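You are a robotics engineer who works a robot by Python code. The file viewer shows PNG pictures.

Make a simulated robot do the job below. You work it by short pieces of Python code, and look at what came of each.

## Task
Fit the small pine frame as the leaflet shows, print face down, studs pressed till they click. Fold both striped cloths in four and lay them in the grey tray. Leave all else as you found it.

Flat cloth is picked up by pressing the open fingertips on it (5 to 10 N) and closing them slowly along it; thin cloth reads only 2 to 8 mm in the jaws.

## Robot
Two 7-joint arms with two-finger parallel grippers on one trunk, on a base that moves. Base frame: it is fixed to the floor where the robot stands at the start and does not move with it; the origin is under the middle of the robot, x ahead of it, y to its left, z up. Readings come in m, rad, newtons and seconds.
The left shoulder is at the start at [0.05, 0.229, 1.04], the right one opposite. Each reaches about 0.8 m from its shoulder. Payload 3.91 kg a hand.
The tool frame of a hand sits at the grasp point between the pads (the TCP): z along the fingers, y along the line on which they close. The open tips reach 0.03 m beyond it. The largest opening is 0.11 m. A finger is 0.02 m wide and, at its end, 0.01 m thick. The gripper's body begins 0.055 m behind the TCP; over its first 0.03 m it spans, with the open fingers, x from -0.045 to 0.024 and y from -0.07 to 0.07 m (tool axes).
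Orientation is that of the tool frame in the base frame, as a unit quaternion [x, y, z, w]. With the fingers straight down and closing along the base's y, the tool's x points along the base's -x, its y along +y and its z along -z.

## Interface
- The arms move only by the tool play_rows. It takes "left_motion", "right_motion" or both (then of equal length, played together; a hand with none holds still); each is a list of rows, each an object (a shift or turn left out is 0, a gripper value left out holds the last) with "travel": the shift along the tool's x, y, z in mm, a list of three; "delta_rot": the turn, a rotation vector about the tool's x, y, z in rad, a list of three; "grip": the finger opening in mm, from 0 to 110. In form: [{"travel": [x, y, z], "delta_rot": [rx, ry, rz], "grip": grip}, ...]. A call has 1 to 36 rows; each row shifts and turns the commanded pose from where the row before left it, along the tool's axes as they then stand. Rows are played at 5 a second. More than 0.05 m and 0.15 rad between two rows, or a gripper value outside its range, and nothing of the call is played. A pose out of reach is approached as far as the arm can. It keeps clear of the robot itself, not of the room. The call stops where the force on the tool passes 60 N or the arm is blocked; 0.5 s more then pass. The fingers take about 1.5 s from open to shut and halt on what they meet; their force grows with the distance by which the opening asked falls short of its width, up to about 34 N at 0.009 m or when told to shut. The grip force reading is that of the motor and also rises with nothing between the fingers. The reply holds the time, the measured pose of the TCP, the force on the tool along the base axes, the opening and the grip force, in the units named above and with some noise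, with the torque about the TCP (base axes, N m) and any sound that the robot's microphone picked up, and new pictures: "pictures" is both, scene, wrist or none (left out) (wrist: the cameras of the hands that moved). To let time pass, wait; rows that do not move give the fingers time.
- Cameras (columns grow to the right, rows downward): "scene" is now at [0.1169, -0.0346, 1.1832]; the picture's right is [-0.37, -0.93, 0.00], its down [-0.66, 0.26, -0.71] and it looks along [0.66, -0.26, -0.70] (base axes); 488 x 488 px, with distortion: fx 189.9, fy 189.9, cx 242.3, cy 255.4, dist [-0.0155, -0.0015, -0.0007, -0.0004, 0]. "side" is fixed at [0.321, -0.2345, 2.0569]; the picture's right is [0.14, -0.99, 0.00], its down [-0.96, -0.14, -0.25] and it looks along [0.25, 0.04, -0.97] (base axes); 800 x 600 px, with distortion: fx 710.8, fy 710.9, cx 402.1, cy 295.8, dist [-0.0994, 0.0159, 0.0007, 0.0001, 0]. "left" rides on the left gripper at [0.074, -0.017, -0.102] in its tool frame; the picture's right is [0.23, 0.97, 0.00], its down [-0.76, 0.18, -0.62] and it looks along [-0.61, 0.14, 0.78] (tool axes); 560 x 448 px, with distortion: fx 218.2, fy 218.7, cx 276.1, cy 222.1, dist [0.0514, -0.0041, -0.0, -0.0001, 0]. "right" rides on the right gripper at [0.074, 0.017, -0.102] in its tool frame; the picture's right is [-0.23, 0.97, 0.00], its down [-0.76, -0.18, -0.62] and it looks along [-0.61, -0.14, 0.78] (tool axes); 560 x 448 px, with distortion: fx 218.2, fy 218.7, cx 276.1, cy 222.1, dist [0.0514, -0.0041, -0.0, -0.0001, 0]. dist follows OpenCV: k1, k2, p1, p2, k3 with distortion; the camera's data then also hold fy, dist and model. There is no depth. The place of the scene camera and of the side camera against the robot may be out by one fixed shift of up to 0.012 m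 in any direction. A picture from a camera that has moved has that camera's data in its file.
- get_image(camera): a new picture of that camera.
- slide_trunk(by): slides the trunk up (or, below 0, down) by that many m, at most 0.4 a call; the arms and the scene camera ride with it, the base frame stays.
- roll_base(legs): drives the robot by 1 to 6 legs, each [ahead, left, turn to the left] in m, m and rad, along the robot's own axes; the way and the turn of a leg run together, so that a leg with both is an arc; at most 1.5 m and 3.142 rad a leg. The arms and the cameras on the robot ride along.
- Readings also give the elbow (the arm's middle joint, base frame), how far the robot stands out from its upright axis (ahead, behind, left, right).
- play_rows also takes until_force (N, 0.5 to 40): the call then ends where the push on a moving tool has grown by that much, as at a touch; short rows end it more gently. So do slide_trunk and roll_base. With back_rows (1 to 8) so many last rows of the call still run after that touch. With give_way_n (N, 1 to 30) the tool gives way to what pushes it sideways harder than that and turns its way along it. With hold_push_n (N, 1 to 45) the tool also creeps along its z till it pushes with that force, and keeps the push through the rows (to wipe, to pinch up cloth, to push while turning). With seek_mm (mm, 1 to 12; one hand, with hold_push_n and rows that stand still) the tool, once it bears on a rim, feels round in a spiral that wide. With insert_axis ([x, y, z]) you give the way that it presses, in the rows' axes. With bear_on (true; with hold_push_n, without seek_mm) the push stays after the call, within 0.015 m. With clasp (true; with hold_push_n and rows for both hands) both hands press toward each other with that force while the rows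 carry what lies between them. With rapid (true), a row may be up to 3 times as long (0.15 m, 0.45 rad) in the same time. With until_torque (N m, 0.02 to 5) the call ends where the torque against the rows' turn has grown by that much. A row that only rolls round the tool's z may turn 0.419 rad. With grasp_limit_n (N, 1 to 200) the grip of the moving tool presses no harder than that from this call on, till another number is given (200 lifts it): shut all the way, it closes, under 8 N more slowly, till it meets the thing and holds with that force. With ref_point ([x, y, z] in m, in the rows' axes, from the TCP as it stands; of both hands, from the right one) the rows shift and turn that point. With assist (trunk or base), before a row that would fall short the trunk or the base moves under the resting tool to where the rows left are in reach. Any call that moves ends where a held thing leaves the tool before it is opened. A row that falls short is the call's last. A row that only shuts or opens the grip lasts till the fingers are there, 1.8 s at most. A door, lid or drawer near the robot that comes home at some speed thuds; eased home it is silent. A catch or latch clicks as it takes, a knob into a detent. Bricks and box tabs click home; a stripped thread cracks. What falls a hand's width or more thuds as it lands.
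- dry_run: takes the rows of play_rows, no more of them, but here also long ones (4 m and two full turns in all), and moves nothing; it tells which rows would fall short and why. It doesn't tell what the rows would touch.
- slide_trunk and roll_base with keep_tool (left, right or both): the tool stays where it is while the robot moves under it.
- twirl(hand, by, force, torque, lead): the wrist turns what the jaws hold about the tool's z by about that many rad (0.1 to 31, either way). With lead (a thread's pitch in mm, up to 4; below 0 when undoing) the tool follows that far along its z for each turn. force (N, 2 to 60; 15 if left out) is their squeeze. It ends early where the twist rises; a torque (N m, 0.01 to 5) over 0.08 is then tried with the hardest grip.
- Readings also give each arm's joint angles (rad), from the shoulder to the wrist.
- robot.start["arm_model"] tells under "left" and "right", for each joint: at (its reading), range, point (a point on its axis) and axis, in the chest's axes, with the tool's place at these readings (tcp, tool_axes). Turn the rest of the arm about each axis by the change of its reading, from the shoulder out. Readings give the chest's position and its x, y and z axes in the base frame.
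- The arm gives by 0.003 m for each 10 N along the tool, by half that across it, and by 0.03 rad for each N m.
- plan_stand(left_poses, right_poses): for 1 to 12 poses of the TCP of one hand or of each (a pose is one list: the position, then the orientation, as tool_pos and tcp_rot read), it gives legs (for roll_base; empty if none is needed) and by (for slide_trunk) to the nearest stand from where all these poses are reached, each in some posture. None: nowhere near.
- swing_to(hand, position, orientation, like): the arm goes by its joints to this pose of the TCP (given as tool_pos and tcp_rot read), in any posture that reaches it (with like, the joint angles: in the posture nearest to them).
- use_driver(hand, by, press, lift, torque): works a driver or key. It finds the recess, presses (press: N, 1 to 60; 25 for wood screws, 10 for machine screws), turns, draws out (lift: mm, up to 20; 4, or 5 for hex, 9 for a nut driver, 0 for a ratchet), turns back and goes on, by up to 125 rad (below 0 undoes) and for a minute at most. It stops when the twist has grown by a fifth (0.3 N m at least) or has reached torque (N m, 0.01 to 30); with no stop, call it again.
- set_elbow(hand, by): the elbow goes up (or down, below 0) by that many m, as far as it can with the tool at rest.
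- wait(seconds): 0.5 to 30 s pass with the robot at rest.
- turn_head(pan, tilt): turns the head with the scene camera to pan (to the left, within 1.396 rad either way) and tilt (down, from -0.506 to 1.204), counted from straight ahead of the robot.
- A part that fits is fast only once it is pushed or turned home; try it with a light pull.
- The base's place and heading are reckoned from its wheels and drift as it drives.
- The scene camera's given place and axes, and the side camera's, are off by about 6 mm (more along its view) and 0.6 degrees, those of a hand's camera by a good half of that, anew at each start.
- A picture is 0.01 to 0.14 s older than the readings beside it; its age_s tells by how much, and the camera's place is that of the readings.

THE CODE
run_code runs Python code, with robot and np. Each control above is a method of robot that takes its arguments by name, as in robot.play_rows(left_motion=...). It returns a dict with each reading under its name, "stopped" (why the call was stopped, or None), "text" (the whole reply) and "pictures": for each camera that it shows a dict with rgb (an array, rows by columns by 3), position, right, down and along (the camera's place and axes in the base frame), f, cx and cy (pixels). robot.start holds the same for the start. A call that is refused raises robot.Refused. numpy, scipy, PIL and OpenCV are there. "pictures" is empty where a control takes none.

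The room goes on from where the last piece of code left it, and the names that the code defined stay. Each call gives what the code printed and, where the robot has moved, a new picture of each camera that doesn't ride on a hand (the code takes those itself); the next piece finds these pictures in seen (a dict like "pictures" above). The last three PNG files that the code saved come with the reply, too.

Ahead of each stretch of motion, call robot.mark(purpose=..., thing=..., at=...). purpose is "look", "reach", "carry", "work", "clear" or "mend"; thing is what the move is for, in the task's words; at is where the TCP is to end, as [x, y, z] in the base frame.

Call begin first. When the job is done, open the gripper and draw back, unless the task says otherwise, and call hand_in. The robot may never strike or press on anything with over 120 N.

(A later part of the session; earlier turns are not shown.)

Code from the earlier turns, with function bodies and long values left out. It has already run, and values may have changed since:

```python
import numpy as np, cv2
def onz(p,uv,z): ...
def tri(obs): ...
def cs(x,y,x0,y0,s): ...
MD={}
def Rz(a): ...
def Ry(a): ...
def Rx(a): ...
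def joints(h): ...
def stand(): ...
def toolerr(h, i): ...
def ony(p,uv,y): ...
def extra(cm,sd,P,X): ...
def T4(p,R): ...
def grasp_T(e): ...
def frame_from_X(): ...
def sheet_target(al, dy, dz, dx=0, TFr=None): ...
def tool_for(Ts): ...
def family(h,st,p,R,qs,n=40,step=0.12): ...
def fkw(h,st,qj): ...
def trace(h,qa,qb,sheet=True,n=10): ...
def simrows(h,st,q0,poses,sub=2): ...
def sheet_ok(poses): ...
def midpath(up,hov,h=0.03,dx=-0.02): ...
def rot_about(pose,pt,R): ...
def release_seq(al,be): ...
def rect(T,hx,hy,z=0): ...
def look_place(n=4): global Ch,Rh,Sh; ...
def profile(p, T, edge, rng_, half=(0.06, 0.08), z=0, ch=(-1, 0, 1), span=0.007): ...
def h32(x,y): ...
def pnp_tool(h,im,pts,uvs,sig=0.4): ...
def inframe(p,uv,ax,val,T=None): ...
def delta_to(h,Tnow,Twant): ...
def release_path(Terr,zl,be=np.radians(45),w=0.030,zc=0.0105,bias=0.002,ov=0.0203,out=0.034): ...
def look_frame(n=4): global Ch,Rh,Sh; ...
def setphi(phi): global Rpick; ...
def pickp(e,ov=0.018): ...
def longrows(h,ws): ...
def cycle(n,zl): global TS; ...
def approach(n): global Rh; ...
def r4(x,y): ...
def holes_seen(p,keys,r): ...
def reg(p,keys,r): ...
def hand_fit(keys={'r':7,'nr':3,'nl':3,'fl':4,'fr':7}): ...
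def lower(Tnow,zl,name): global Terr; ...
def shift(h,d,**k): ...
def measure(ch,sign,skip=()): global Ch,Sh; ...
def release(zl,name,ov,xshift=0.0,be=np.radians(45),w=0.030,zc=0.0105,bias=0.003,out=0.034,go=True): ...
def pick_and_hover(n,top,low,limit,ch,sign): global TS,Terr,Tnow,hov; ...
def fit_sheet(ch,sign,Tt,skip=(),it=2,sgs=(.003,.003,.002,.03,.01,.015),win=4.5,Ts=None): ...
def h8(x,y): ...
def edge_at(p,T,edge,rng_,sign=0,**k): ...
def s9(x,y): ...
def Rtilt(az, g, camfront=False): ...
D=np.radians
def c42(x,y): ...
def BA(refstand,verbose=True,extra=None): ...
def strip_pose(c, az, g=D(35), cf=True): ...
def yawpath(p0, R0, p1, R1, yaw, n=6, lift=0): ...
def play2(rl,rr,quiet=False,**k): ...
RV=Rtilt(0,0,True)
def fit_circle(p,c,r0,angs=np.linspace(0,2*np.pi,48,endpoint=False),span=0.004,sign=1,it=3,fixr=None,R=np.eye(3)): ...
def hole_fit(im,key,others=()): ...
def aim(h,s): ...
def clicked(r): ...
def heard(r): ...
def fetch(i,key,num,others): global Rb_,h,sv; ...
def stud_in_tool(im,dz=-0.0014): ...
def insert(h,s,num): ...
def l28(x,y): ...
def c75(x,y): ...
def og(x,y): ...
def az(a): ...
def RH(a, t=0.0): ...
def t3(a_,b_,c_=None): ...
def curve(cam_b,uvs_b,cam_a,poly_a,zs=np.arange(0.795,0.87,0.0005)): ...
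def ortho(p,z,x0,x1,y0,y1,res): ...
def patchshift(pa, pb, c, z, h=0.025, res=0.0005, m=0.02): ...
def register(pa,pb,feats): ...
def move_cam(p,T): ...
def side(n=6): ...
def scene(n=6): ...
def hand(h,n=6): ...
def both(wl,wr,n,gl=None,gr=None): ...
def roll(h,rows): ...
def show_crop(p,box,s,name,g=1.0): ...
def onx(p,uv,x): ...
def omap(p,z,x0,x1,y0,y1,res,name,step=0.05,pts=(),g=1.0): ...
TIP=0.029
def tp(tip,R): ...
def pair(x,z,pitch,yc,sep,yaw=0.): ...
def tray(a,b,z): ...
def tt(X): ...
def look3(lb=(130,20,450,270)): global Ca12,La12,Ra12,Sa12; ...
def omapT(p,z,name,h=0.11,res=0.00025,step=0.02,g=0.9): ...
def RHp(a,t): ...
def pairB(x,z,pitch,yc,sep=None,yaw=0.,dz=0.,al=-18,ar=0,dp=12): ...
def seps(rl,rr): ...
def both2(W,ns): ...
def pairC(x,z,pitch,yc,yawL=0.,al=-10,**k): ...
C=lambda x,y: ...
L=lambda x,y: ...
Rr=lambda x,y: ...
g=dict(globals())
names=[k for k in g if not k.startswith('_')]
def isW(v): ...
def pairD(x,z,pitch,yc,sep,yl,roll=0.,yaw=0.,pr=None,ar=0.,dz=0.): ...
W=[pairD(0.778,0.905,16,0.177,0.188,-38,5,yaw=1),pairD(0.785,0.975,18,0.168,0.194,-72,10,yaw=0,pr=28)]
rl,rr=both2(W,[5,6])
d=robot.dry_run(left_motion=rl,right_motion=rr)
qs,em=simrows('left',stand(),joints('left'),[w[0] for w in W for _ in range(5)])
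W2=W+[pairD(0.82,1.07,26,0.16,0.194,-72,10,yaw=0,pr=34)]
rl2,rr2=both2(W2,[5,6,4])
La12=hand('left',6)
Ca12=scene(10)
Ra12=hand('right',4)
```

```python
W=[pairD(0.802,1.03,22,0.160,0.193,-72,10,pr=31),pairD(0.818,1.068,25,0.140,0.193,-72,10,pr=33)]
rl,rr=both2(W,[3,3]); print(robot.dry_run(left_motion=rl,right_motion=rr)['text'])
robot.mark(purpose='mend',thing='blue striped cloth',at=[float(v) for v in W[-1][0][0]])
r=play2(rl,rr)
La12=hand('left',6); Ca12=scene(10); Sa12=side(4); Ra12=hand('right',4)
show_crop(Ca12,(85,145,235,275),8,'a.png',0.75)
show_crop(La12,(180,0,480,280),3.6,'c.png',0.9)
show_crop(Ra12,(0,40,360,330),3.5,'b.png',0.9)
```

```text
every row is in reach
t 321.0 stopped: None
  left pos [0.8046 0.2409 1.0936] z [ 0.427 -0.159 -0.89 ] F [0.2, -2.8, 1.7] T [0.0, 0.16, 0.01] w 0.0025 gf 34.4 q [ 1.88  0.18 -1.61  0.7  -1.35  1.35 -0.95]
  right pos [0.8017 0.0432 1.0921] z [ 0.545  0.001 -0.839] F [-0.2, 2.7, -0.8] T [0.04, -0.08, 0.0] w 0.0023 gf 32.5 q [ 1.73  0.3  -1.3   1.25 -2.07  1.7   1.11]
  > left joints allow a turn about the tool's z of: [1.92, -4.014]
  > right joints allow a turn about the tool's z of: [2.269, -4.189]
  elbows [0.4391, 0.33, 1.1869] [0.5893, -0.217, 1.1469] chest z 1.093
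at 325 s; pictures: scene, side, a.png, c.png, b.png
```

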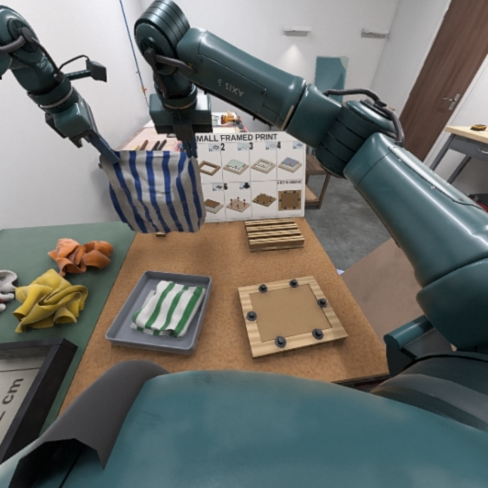

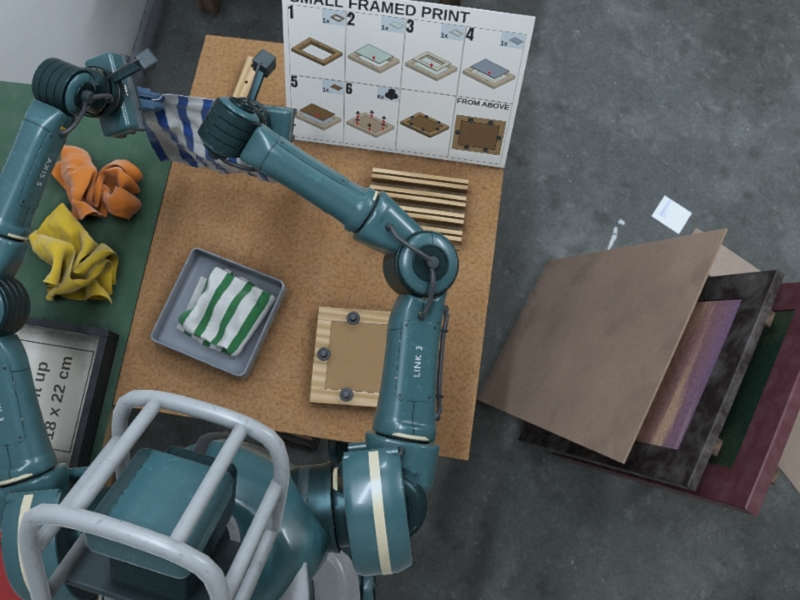

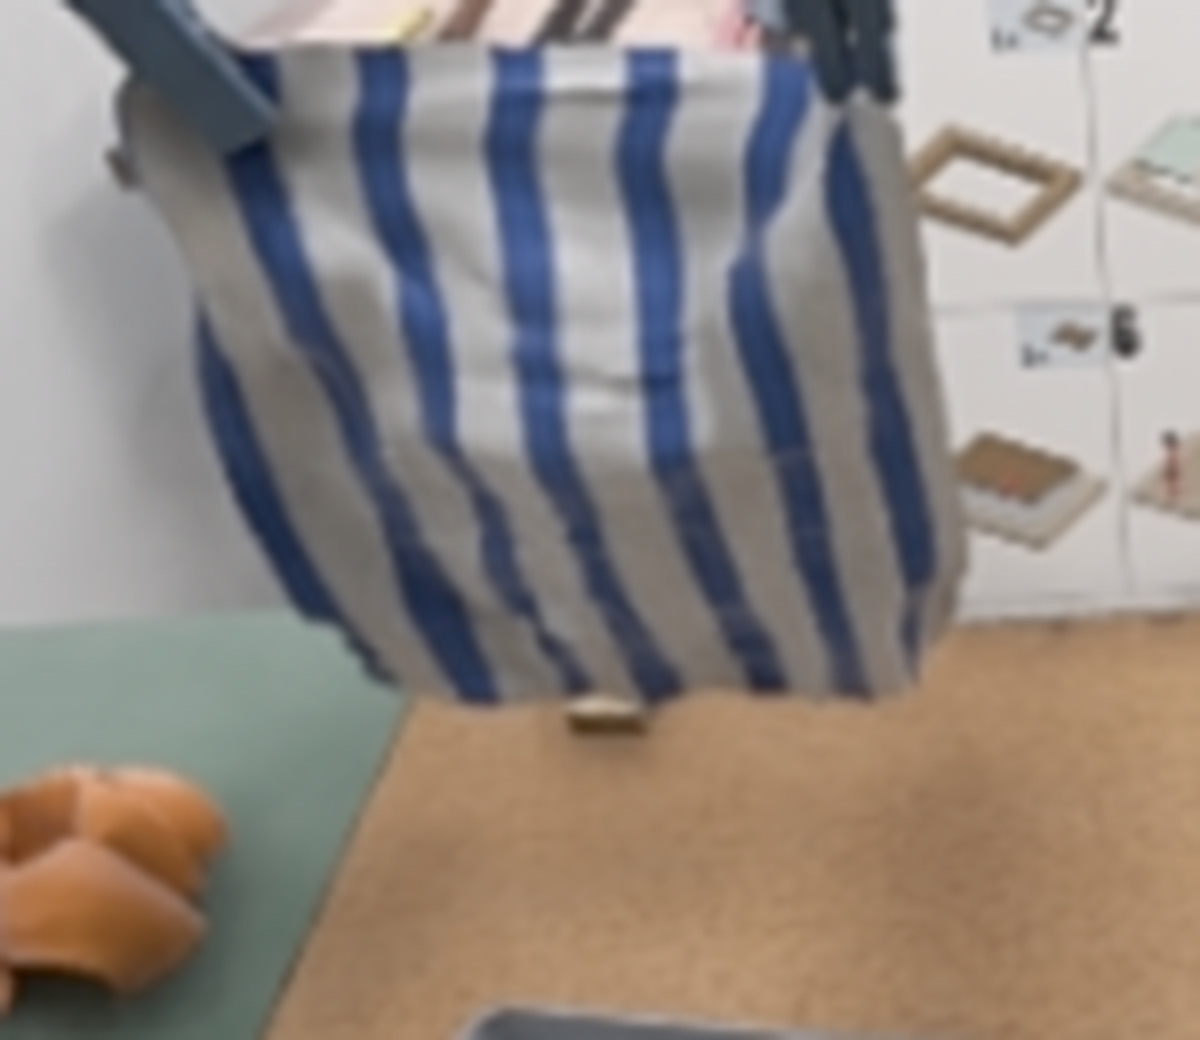

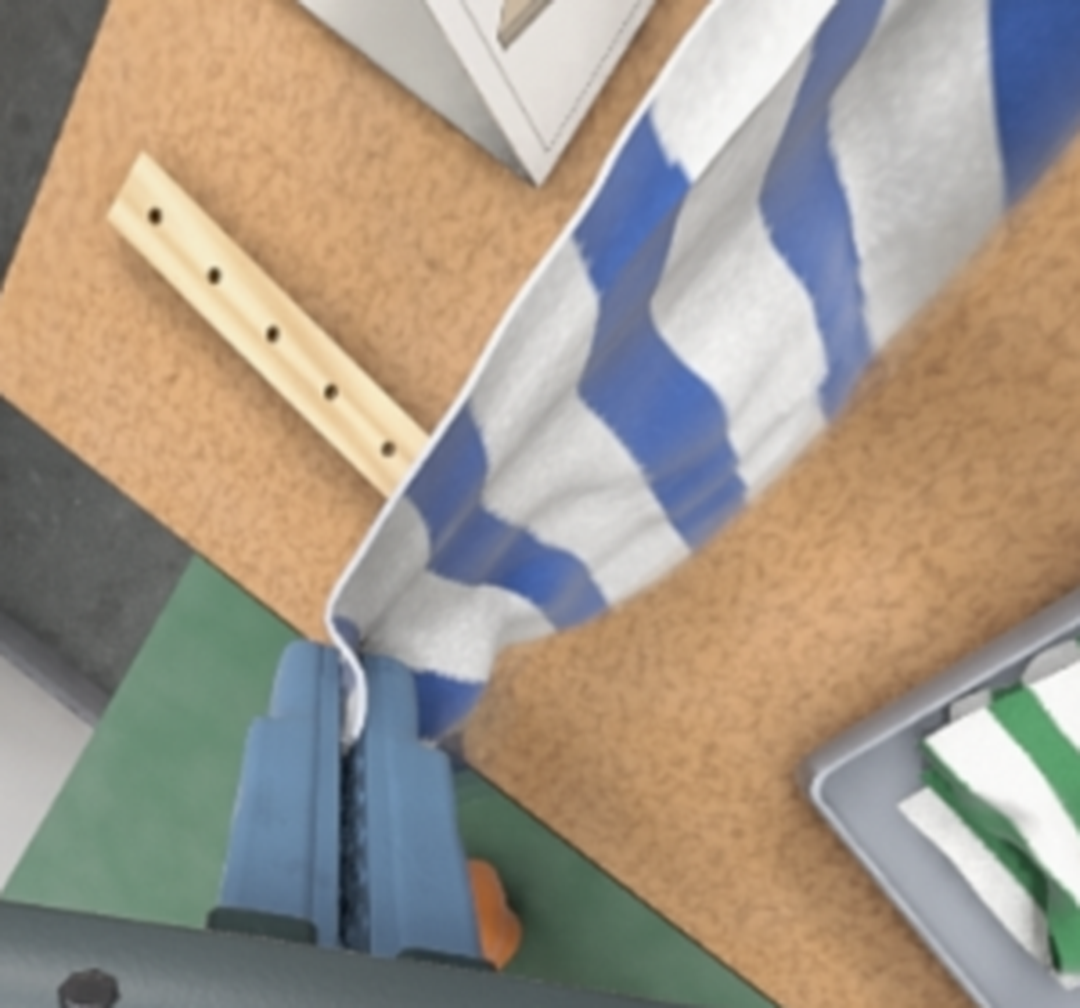

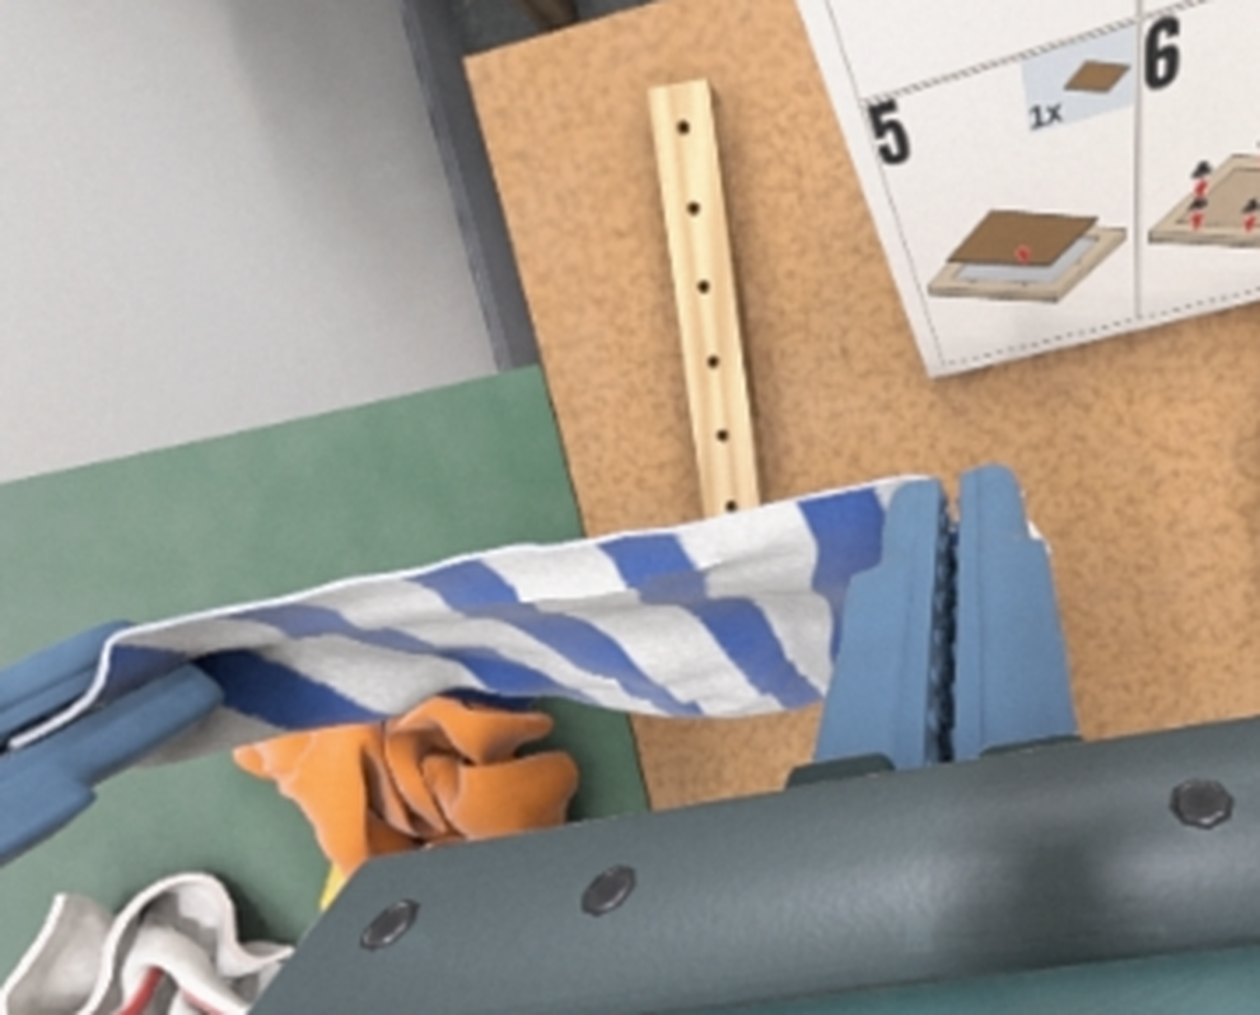

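```python
Ca12=scene(14); Sa12=side(8)
show_crop(Ca12,(105,195,215,245),11,'a.png',0.7)
show_crop(Sa12,(135,110,295,200),8,'b.png',0.8)
```

```text
at 325 s; pictures: a.png, b.png
```

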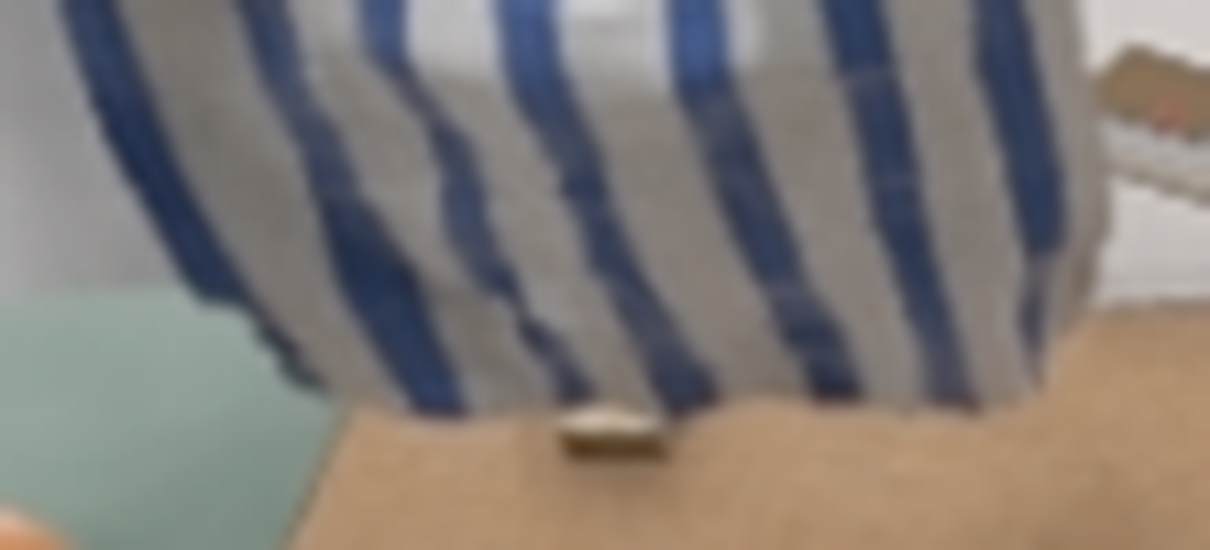

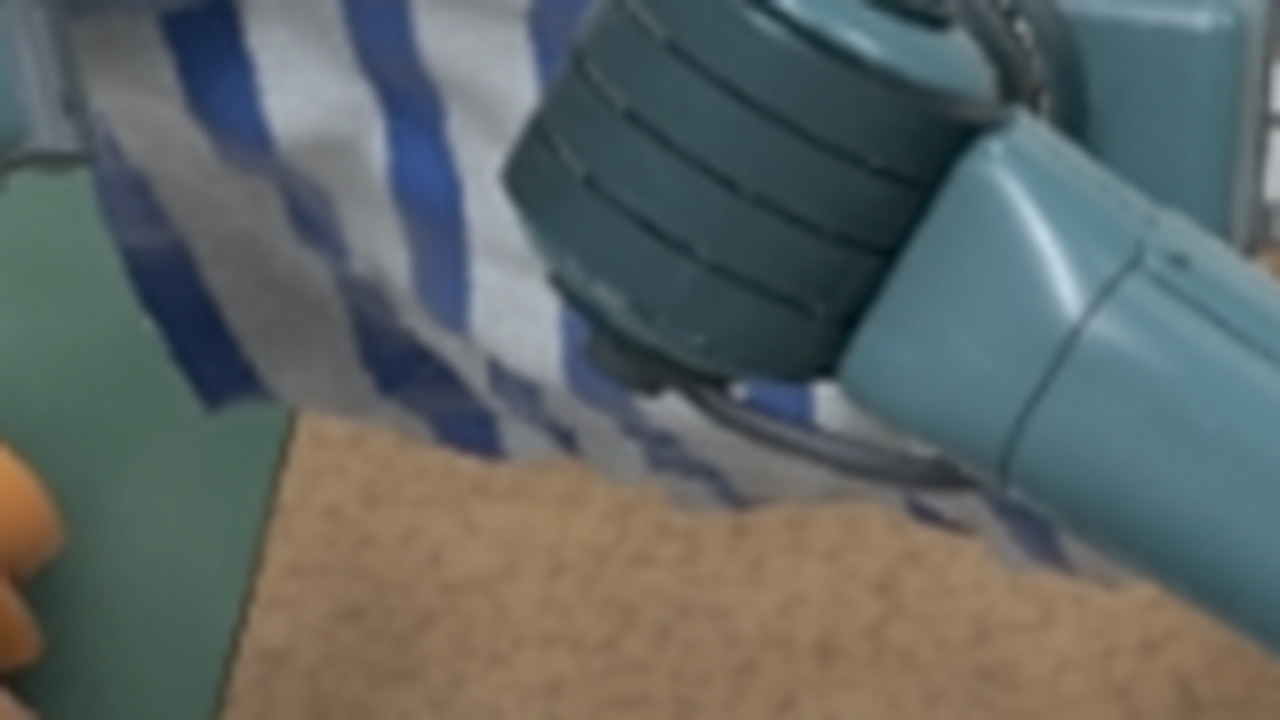

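```python
C=lambda x,y:(Ca12,cs(x,y,105,195,11)); S=lambda x,y:(Sa12,cs(x,y,135,110,8))
for nm,a,b in (('7',(200,300),(207,412)),('6',(440,415),(480,458)),('4',(690,408),(740,505)),('3',(835,402),(945,528)),('2',(955,408),(1055,568))):
    X,e=tri([C(*a),S(*b)]); print(nm,np.round(X,3),e)
for nm,a in (('D?',(300,385)),('r1',(1040,385)),('r2',(1090,300)),('r3',(1108,200))):
    print(nm,[np.round(onx(*C(*a),x),3) for x in (0.81,0.83,0.85)])
```

```text
7 [0.785 0.267 0.908] [np.float64(1.8), np.float64(1.8)]
6 [0.805 0.228 0.851] [np.float64(0.8), np.float64(0.8)]
4 [0.803 0.161 0.85 ] [np.float64(2.9), np.float64(2.9)]
3 [0.805 0.118 0.846] [np.float64(0.5), np.float64(0.5)]
2 [0.798 0.086 0.847] [np.float64(3.3), np.float64(3.3)]
D? [array([0.81 , 0.265, 0.861]), array([0.83 , 0.276, 0.847]), array([0.85 , 0.287, 0.833])]
r1 [array([0.81 , 0.059, 0.843]), array([0.83 , 0.062, 0.829]), array([0.85 , 0.066, 0.814])]
r2 [array([0.81 , 0.041, 0.872]), array([0.83 , 0.043, 0.859]), array([0.85 , 0.045, 0.845])]
r3 [array([0.81 , 0.031, 0.905]), array([0.83 , 0.033, 0.893]), array([0.85 , 0.035, 0.88 ])]
at 325 s; pictures: none, as the robot has not moved
```

```python
YC=0.140; SP=0.193
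W=[pairD(0.834,1.028,26,YC,SP,-72,10,pr=33),pairD(0.806,1.004,23,YC,SP,-72,10,pr=31),pairD(0.766,0.979,19,YC,SP,-72,10,pr=28),pairD(0.732,0.951,15,YC,SP,-72,10,pr=25),pairD(0.738,0.922,14,YC,SP,-72,10,pr=24)]
rl,rr=both2(W,[4,3,3,3,2]); d=robot.dry_run(left_motion=rl,right_motion=rr); print(d['text'])
if 'every row' in d['text']:
    robot.mark(purpose='work',thing='blue striped cloth',at=[float(v) for v in W[-1][0][0]])
    r=play2(rl,rr)
    La12=hand('left',6); Ca12=scene(10); Sa12=side(4); Ra12=hand('right',4)
    show_crop(Ca12,(90,190,230,290),9,'a.png',0.75)
    show_crop(La12,(120,0,480,280),3.4,'c.png',0.9)
    show_crop(Ra12,(0,40,360,330),3.5,'b.png',0.9)
```

```text
every row is in reach
t 328.1 stopped: None
  left pos [0.7313 0.2427 0.9498] z [ 0.236 -0.173 -0.956] F [0.3, -3.1, 1.5] T [-0.02, 0.06, 0.02] w 0.0025 gf 33.9 q [ 1.73  0.43 -1.72  1.2  -1.36  1.25 -0.75]
  right pos [0.7261 0.0446 0.9485] z [ 0.411  0.002 -0.912] F [-0.6, 3.1, -0.6] T [0.08, -0.11, 0.01] w 0.0023 gf 32.7 q [ 1.48  0.4  -1.36  1.6  -2.08  1.68  1.39]
  > left joints allow a turn about the tool's z of: [2.269, -3.84]
  > right joints allow a turn about the tool's z of: [1.92, -4.363]
  elbows [0.4131, 0.4, 1.136] [0.5929, -0.2461, 1.07] chest z 1.0928
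at 328 s; pictures: scene, side, a.png, c.png, b.png
```

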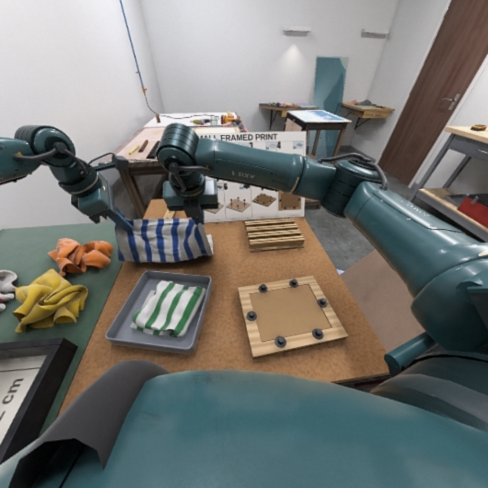

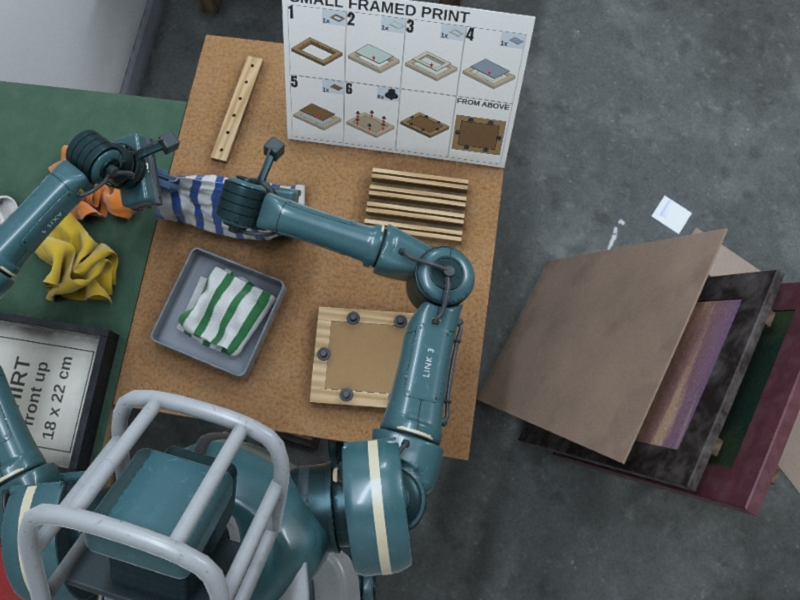

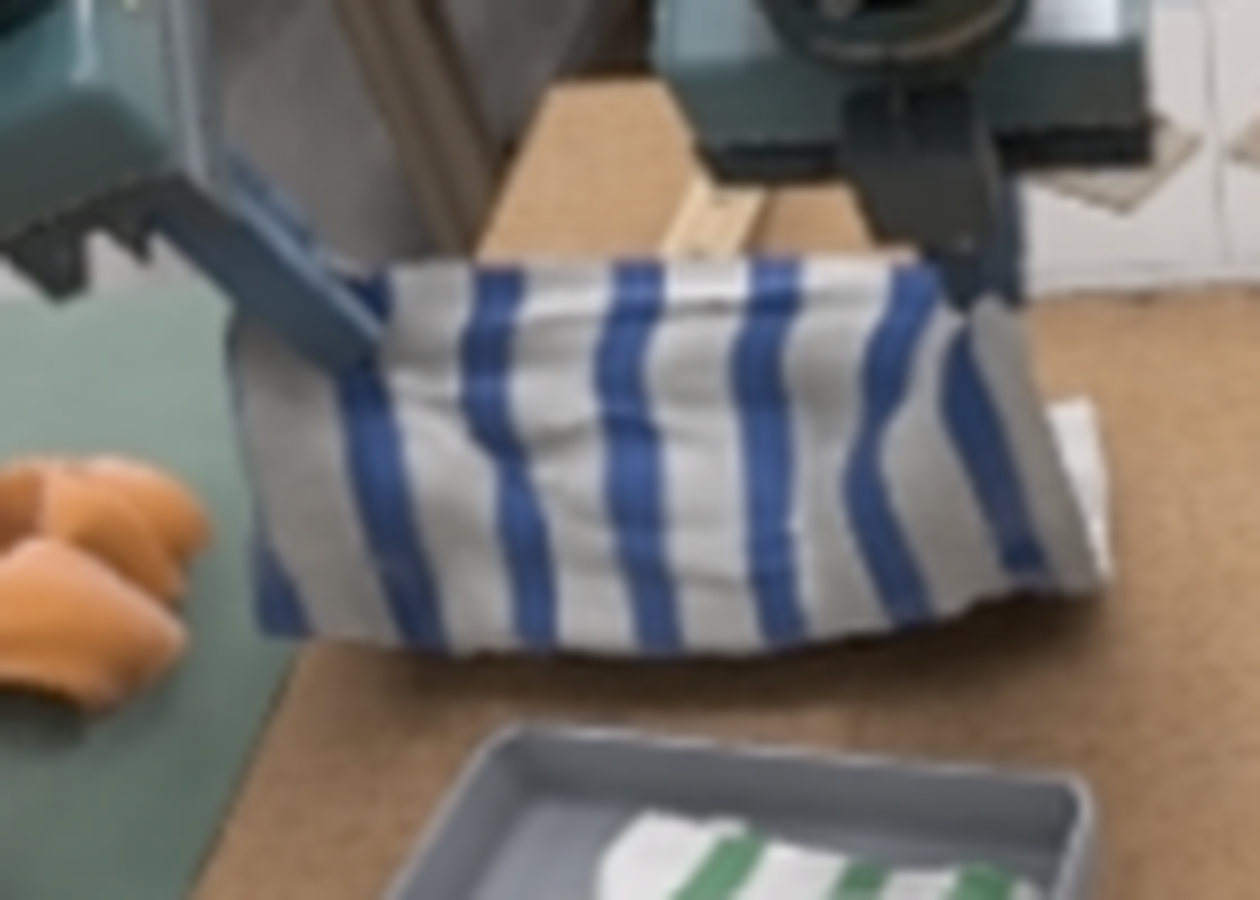

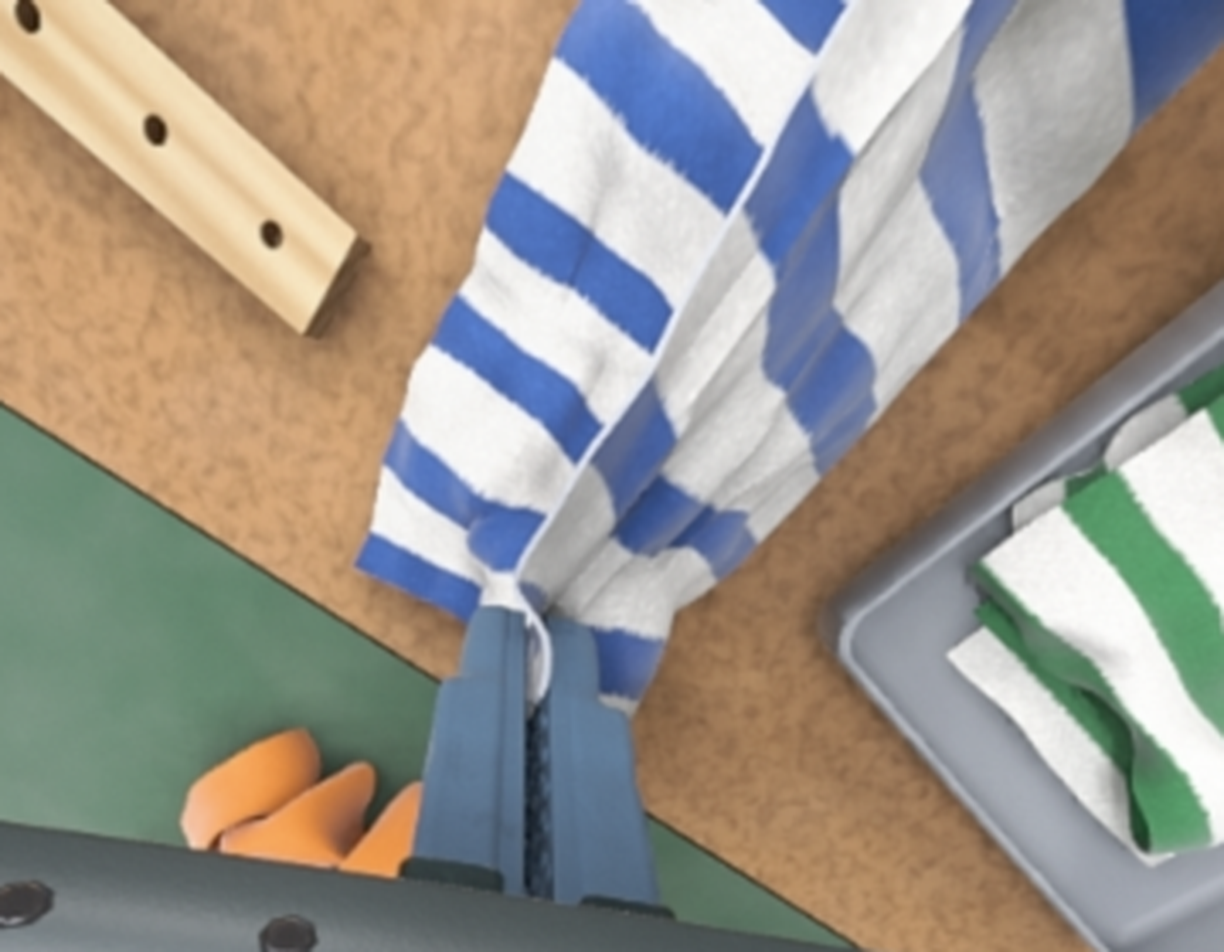

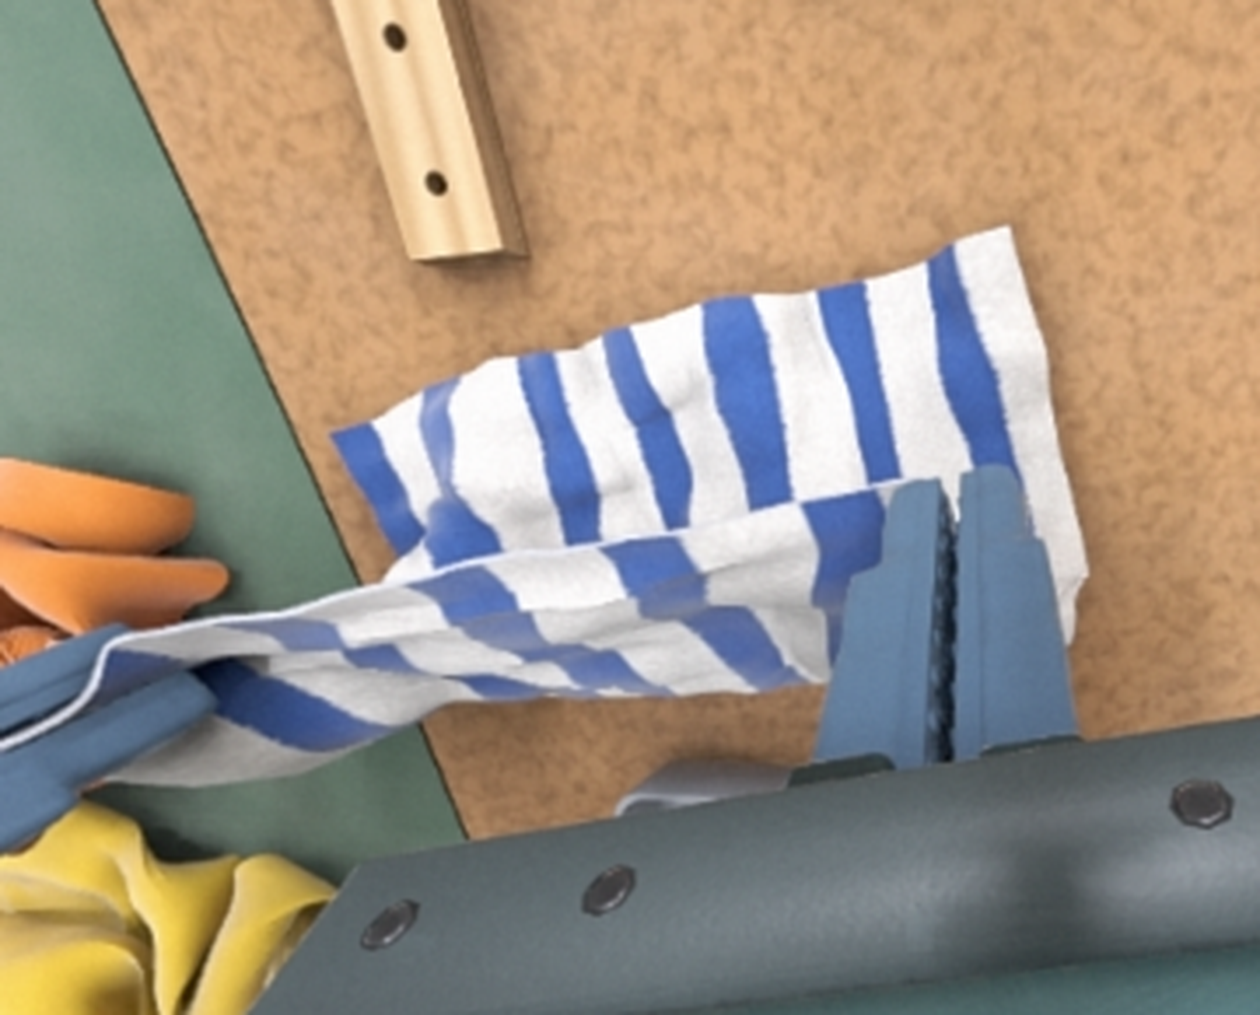

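```python
L=lambda x,y:(La12,cs(x,y,120,0,3.4)); Rr=lambda x,y:(Ra12,cs(x,y,0,40,3.5)); C=lambda x,y:(Ca12,cs(x,y,90,190,9))
for nm,a,b in (('D',(356,567),(331,433)),('6a',(384,463),(424,392)),('5a',(432,342),(519,358)),('5b',(457,294),(553,351)),('4a',(486,224),(603,333)),('3a',(556,57),(703,302))):
    X,e=tri([L(*a),Rr(*b)]); print(nm,np.round(X,3),e)
print('E',tri([Rr(1010,226),C(1090,398)]))
for nm,b in (('2a',(818,290)),('1a',(928,262)),('re1',(1046,350)),('re2',(1060,450)),('re3',(1087,575))):
    print(nm,[np.round(onz(*Rr(*b),z),3) for z in (0.803,0.815)])
print('top')
for nm,a,b in (('5a',(590,462),(410,577)),('5b',(655,378),(487,560)),('4a',(745,210),(600,543)),('4b',(813,88),(680,532))):
    X,e=tri([L(*a),Rr(*b)]); print(nm,np.round(X,3),e)
for nm,a,b in (('?',(612,262),(410,577)),('?',(752,260),(600,543)),('?',(893,262),(802,503))):
    X,e=tri([C(*a),Rr(*b)]); print(nm,np.round(X,3),e)
for nm,a in (('fold L',(262,635)),('fold R',(1105,585)),('s6',(425,650)),('s4',(660,655)),('s2',(910,625))):
    print(nm,[np.round(onz(*C(*a),z),3) for z in (0.82,0.84)])
```

```text
D [0.802 0.279 0.8  ] [np.float64(0.1), np.float64(0.1)]
6a [0.81  0.243 0.795] [np.float64(0.6), np.float64(0.6)]
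5a [0.813 0.202 0.798] [np.float64(0.2), np.float64(0.2)]
5b [0.812 0.187 0.802] [np.float64(0.0), np.float64(0.0)]
4a [0.813 0.167 0.803] [np.float64(0.3), np.float64(0.3)]
3a [0.813 0.127 0.809] [np.float64(0.4), np.float64(0.4)]
E (array([0.8102, 0.0243, 0.8223]), [np.float64(0.2), np.float64(0.2)])
2a [array([0.811, 0.09 , 0.803]), array([0.808, 0.087, 0.815])]
1a [array([0.811, 0.052, 0.803]), array([0.808, 0.051, 0.815])]
re1 [array([0.776, 0.02 , 0.803]), array([0.775, 0.02 , 0.815])]
re2 [array([0.744, 0.021, 0.803]), array([0.744, 0.021, 0.815])]
re3 [array([0.7  , 0.019, 0.803]), array([0.702, 0.019, 0.815])]
top
5a [0.748 0.201 0.88 ] [np.float64(0.3), np.float64(0.3)]
5b [0.747 0.179 0.879] [np.float64(1.2), np.float64(1.2)]
4a [0.747 0.145 0.88 ] [np.float64(0.7), np.float64(0.7)]
4b [0.747 0.124 0.879] [np.float64(1.9), np.float64(1.9)]
? [0.748 0.153 0.934] [np.float64(0.2), np.float64(0.2)]
? [0.747 0.113 0.933] [np.float64(0.5), np.float64(0.5)]
? [0.747 0.072 0.929] [np.float64(0.9), np.float64(0.9)]
fold L [array([0.72 , 0.293, 0.82 ]), array([0.699, 0.278, 0.84 ])]
fold R [array([0.712, 0.02 , 0.82 ]), array([0.691, 0.018, 0.84 ])]
s6 [array([0.707, 0.238, 0.82 ]), array([0.687, 0.225, 0.84 ])]
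s4 [array([0.696, 0.162, 0.82 ]), array([0.676, 0.153, 0.84 ])]
s2 [array([0.701, 0.083, 0.82 ]), array([0.681, 0.078, 0.84 ])]
at 328 s; pictures: none, as the robot has not moved
```

```python
W=[pairD(0.754,0.884,15,0.148,0.192,-70,10,pr=25),pairD(0.780,0.845,18,0.156,0.190,-58,10,yaw=1,pr=28),pairD(0.7935,0.817,20,0.159,0.187,-48,10,yaw=1.5,pr=30)]
p,R=W[-1][0]; print([np.round(p+R@[a,b,-0.055],3) for a in(-0.045,0.024) for b in(-0.07,0.07)])
rl,rr=both2(W,[3,3,3]); d=robot.dry_run(left_motion=rl,right_motion=rr); print(d['text'])
if 'every row' in d['text']:
    robot.mark(purpose='work',thing='blue striped cloth',at=[float(v) for v in W[-1][0][0]])
    r=play2(rl,rr)
    La12=hand('left',6); Ca12=scene(10); Sa12=side(6); Ra12=hand('right',4)
    show_crop(Ca12,(105,205,230,280),10,'a.png',0.75)
    show_crop(La12,(120,0,560,300),2.9,'c.png',0.9)
    show_crop(Ra12,(0,100,400,300),3.3,'b.png',0.9)
```

```text
[array([0.783, 0.347, 0.888]), array([0.685, 0.248, 0.869]), array([0.826, 0.299, 0.913]), array([0.729, 0.2  , 0.894])]
every row is in reach
t 330.5 stopped: None
  left pos [0.7813 0.2577 0.8447] z [ 0.348 -0.153 -0.925] F [0.2, -0.5, 1.7] T [0.07, 0.1, -0.03] w 0.0025 gf 34.2 q [ 1.53  0.33 -1.77  0.96 -1.46  0.99 -0.45]
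  right pos [0.7825 0.0643 0.8417] z [ 0.498  0.011 -0.867] F [-0.6, 0.5, -0.2] T [-0.01, -0.09, -0.01] w 0.0023 gf 32.6 q [ 1.33  0.31 -1.48  1.34 -2.3   1.39  1.32]
  > left joints allow a turn about the tool's z of: [2.443, -3.491]
  > right joints allow a turn about the tool's z of: [1.92, -4.538]
  elbows [0.433, 0.3741, 1.076] [0.5859, -0.221, 1.022] chest z 1.0927
at 330 s; pictures: scene, side, a.png, c.png, b.png
```

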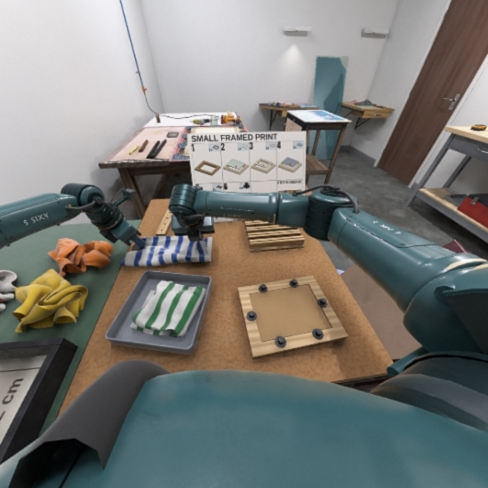

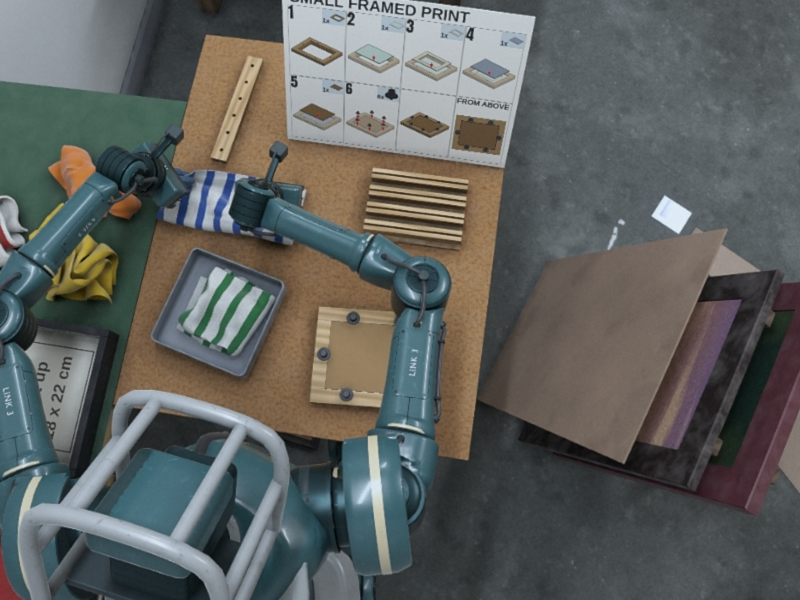

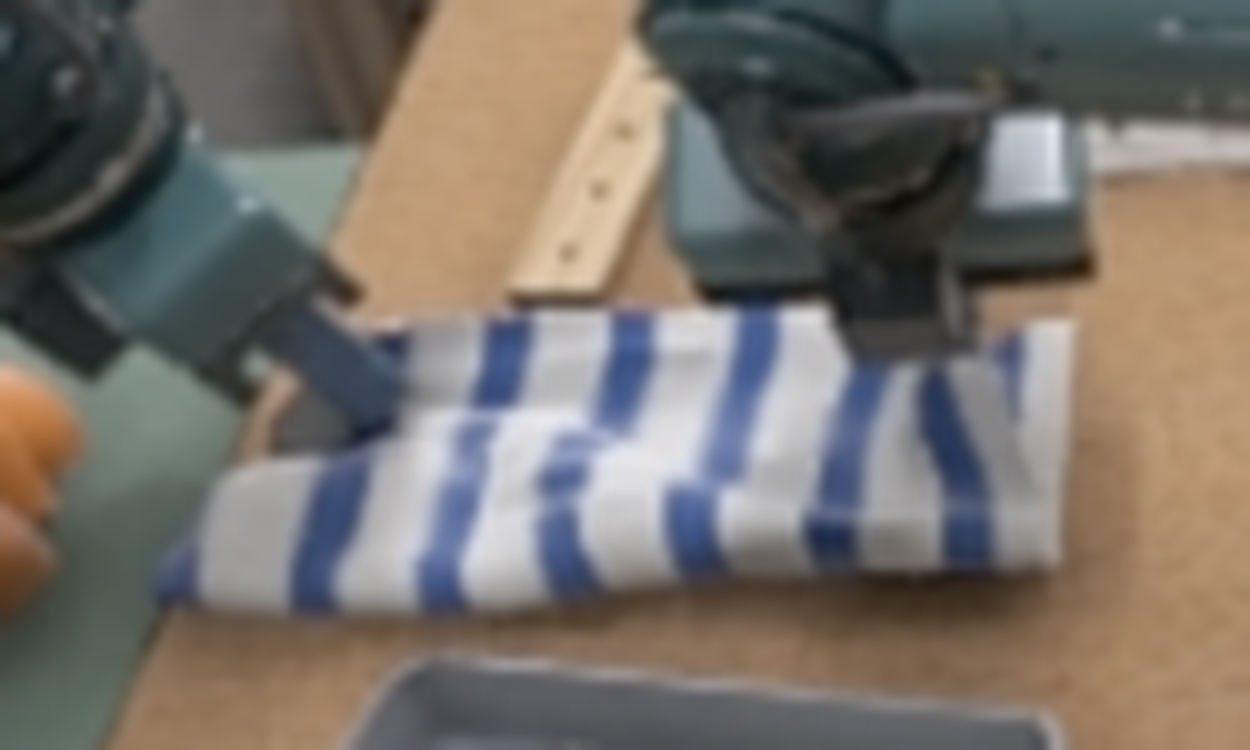

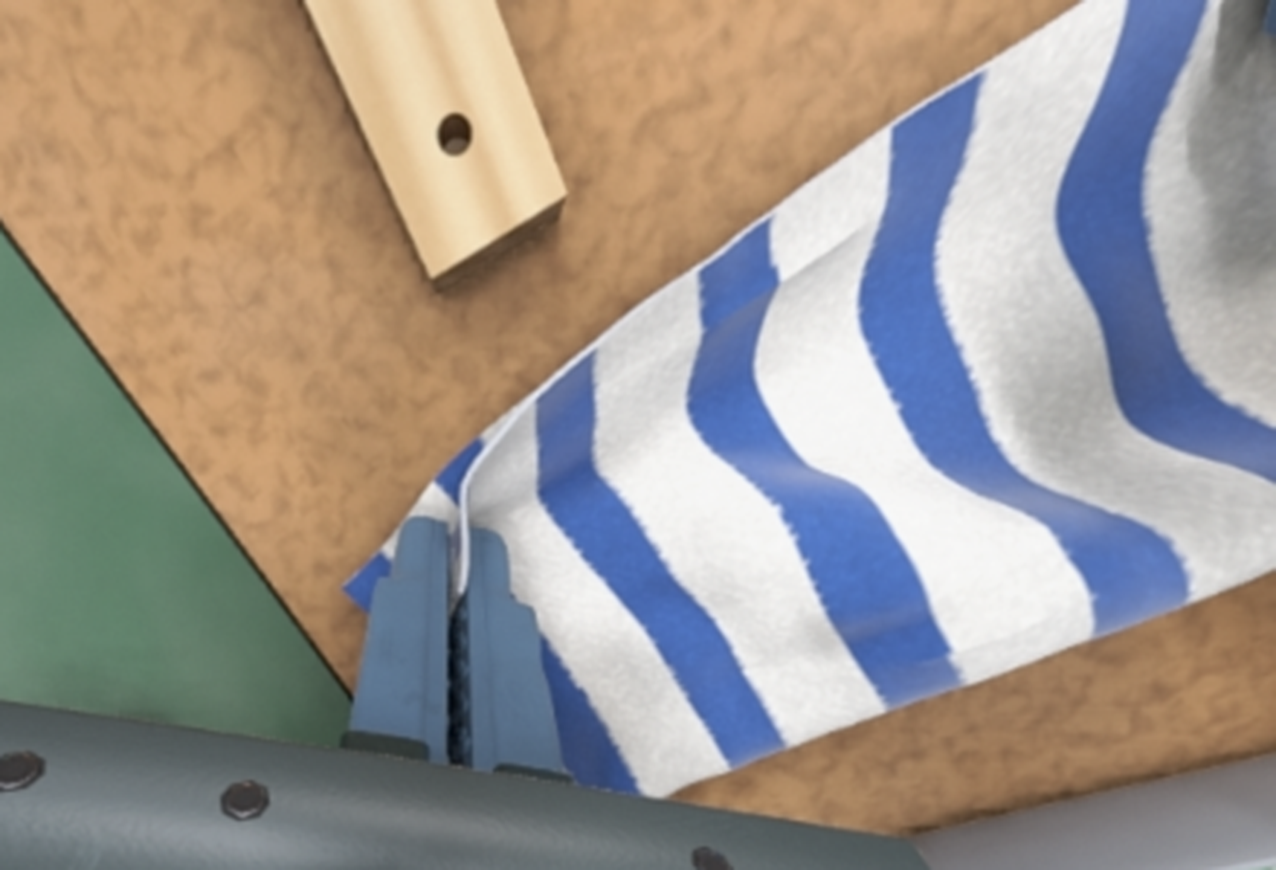

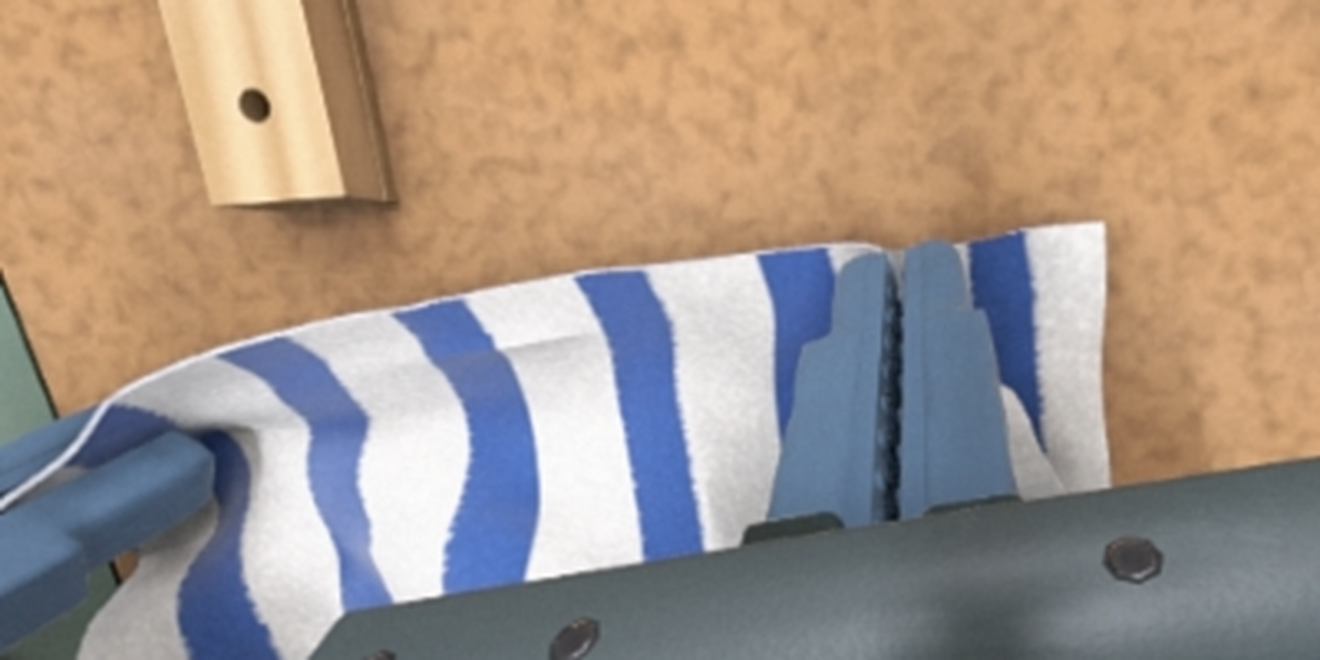

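```python
L=lambda x,y:(La12,cs(x,y,120,0,2.9)); Rr=lambda x,y:(Ra12,cs(x,y,0,100,3.3)); C=lambda x,y:(Ca12,cs(x,y,105,205,10))
for nm,a,b in (('5a',(537,400),(217,355)),('5b',(596,348),(290,337)),('4a',(698,270),(393,313)),('4b',(772,216),(466,299)),('3a',(890,128),(576,275)),('3b',(986,70),(645,270))):
    X,e=tri([L(*a),Rr(*b)]); print(nm,np.round(X,3),e)
print('E',tri([Rr(1104,222),C(1075,322)]))
print('D',onz(*L(343,587),0.801))
```

```text
5a [0.809 0.217 0.823] [np.float64(0.7), np.float64(0.7)]
5b [0.811 0.201 0.821] [np.float64(1.0), np.float64(1.0)]
4a [0.812 0.178 0.82 ] [np.float64(0.7), np.float64(0.7)]
4b [0.812 0.161 0.819] [np.float64(0.7), np.float64(0.7)]
3a [0.813 0.137 0.816] [np.float64(0.4), np.float64(0.4)]
3b [0.811 0.121 0.817] [np.float64(0.3), np.float64(0.3)]
E (array([0.8037, 0.0213, 0.814 ]), [np.float64(1.1), np.float64(1.1)])
D [0.7991 0.2839 0.801 ]
at 330 s; pictures: none, as the robot has not moved
```

```python
l0,r0=W[-1]
def sh(w,d): return (w[0]+np.array(d),w[1])
W2=[(sh(l0,(0.001,0.002,-0.002)),sh(r0,(0,-0.002,-0.003))),(sh(l0,(0.007,0.012,-0.005)),sh(r0,(0.001,-0.013,-0.005)))]
rl,rr=both2(W2,[2,4])
for rows in (rl,rr):
    for row,g_ in zip(rows,(10,14,19,24,28,30)): row['grip']=g_
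robot.mark(purpose='clear',thing='blue striped cloth',at=[float(v) for v in W2[-1][0][0]+[0,0,0.06]])
r=play2(rl,rr,quiet=True); print(r['stopped'],r['left_grip_width'],r['right_grip_width'])
Lp=tp([0.765,0.30,0.905],RH(-45,18)); 
W3=[(sh(l0,(0.009,0.018,0.028)),sh(r0,(-0.002,-0.018,0.028))),(Lp,tp([0.772,0.036,0.895],RH(0,22)))]
rl,rr=both2(W3,[3,4]); r=play2(rl,rr)
La12=hand('left',6); Ca12=scene(10); Sa12=side(6); Ra12=hand('right',6)
show_crop(Ca12,(105,205,230,280),10,'a.png',0.75)
show_crop(La12,(120,0,560,300),2.9,'c.png',0.9)
show_crop(Ra12,(0,60,400,330),3.3,'b.png',0.9)
```

```text
None 0.0282 0.0283
t 334.3 stopped: None
  left pos [0.7578 0.3057 0.9329] z [ 0.224 -0.22  -0.95 ] F [0.6, -0.2, 0.8] T [0.04, 0.09, -0.02] w 0.0312 gf 0.2 q [ 1.65  0.41 -1.67  0.9  -1.3   1.29 -0.58]
  right pos [0.7608 0.0359 0.9229] z [ 0.377 -0.003 -0.926] F [-0.7, 0.5, -0.7] T [-0.04, -0.12, -0.03] w 0.0283 gf 0.1 q [ 1.44  0.39 -1.37  1.45 -2.08  1.61  1.27]
  > left joints allow a turn about the tool's z of: [2.443, -3.665]
  > right joints allow a turn about the tool's z of: [2.094, -4.363]
  elbows [0.419, 0.395, 1.1141] [0.592, -0.2451, 1.0599] chest z 1.0927
at 334 s; pictures: scene, side, a.png, c.png, b.png
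```

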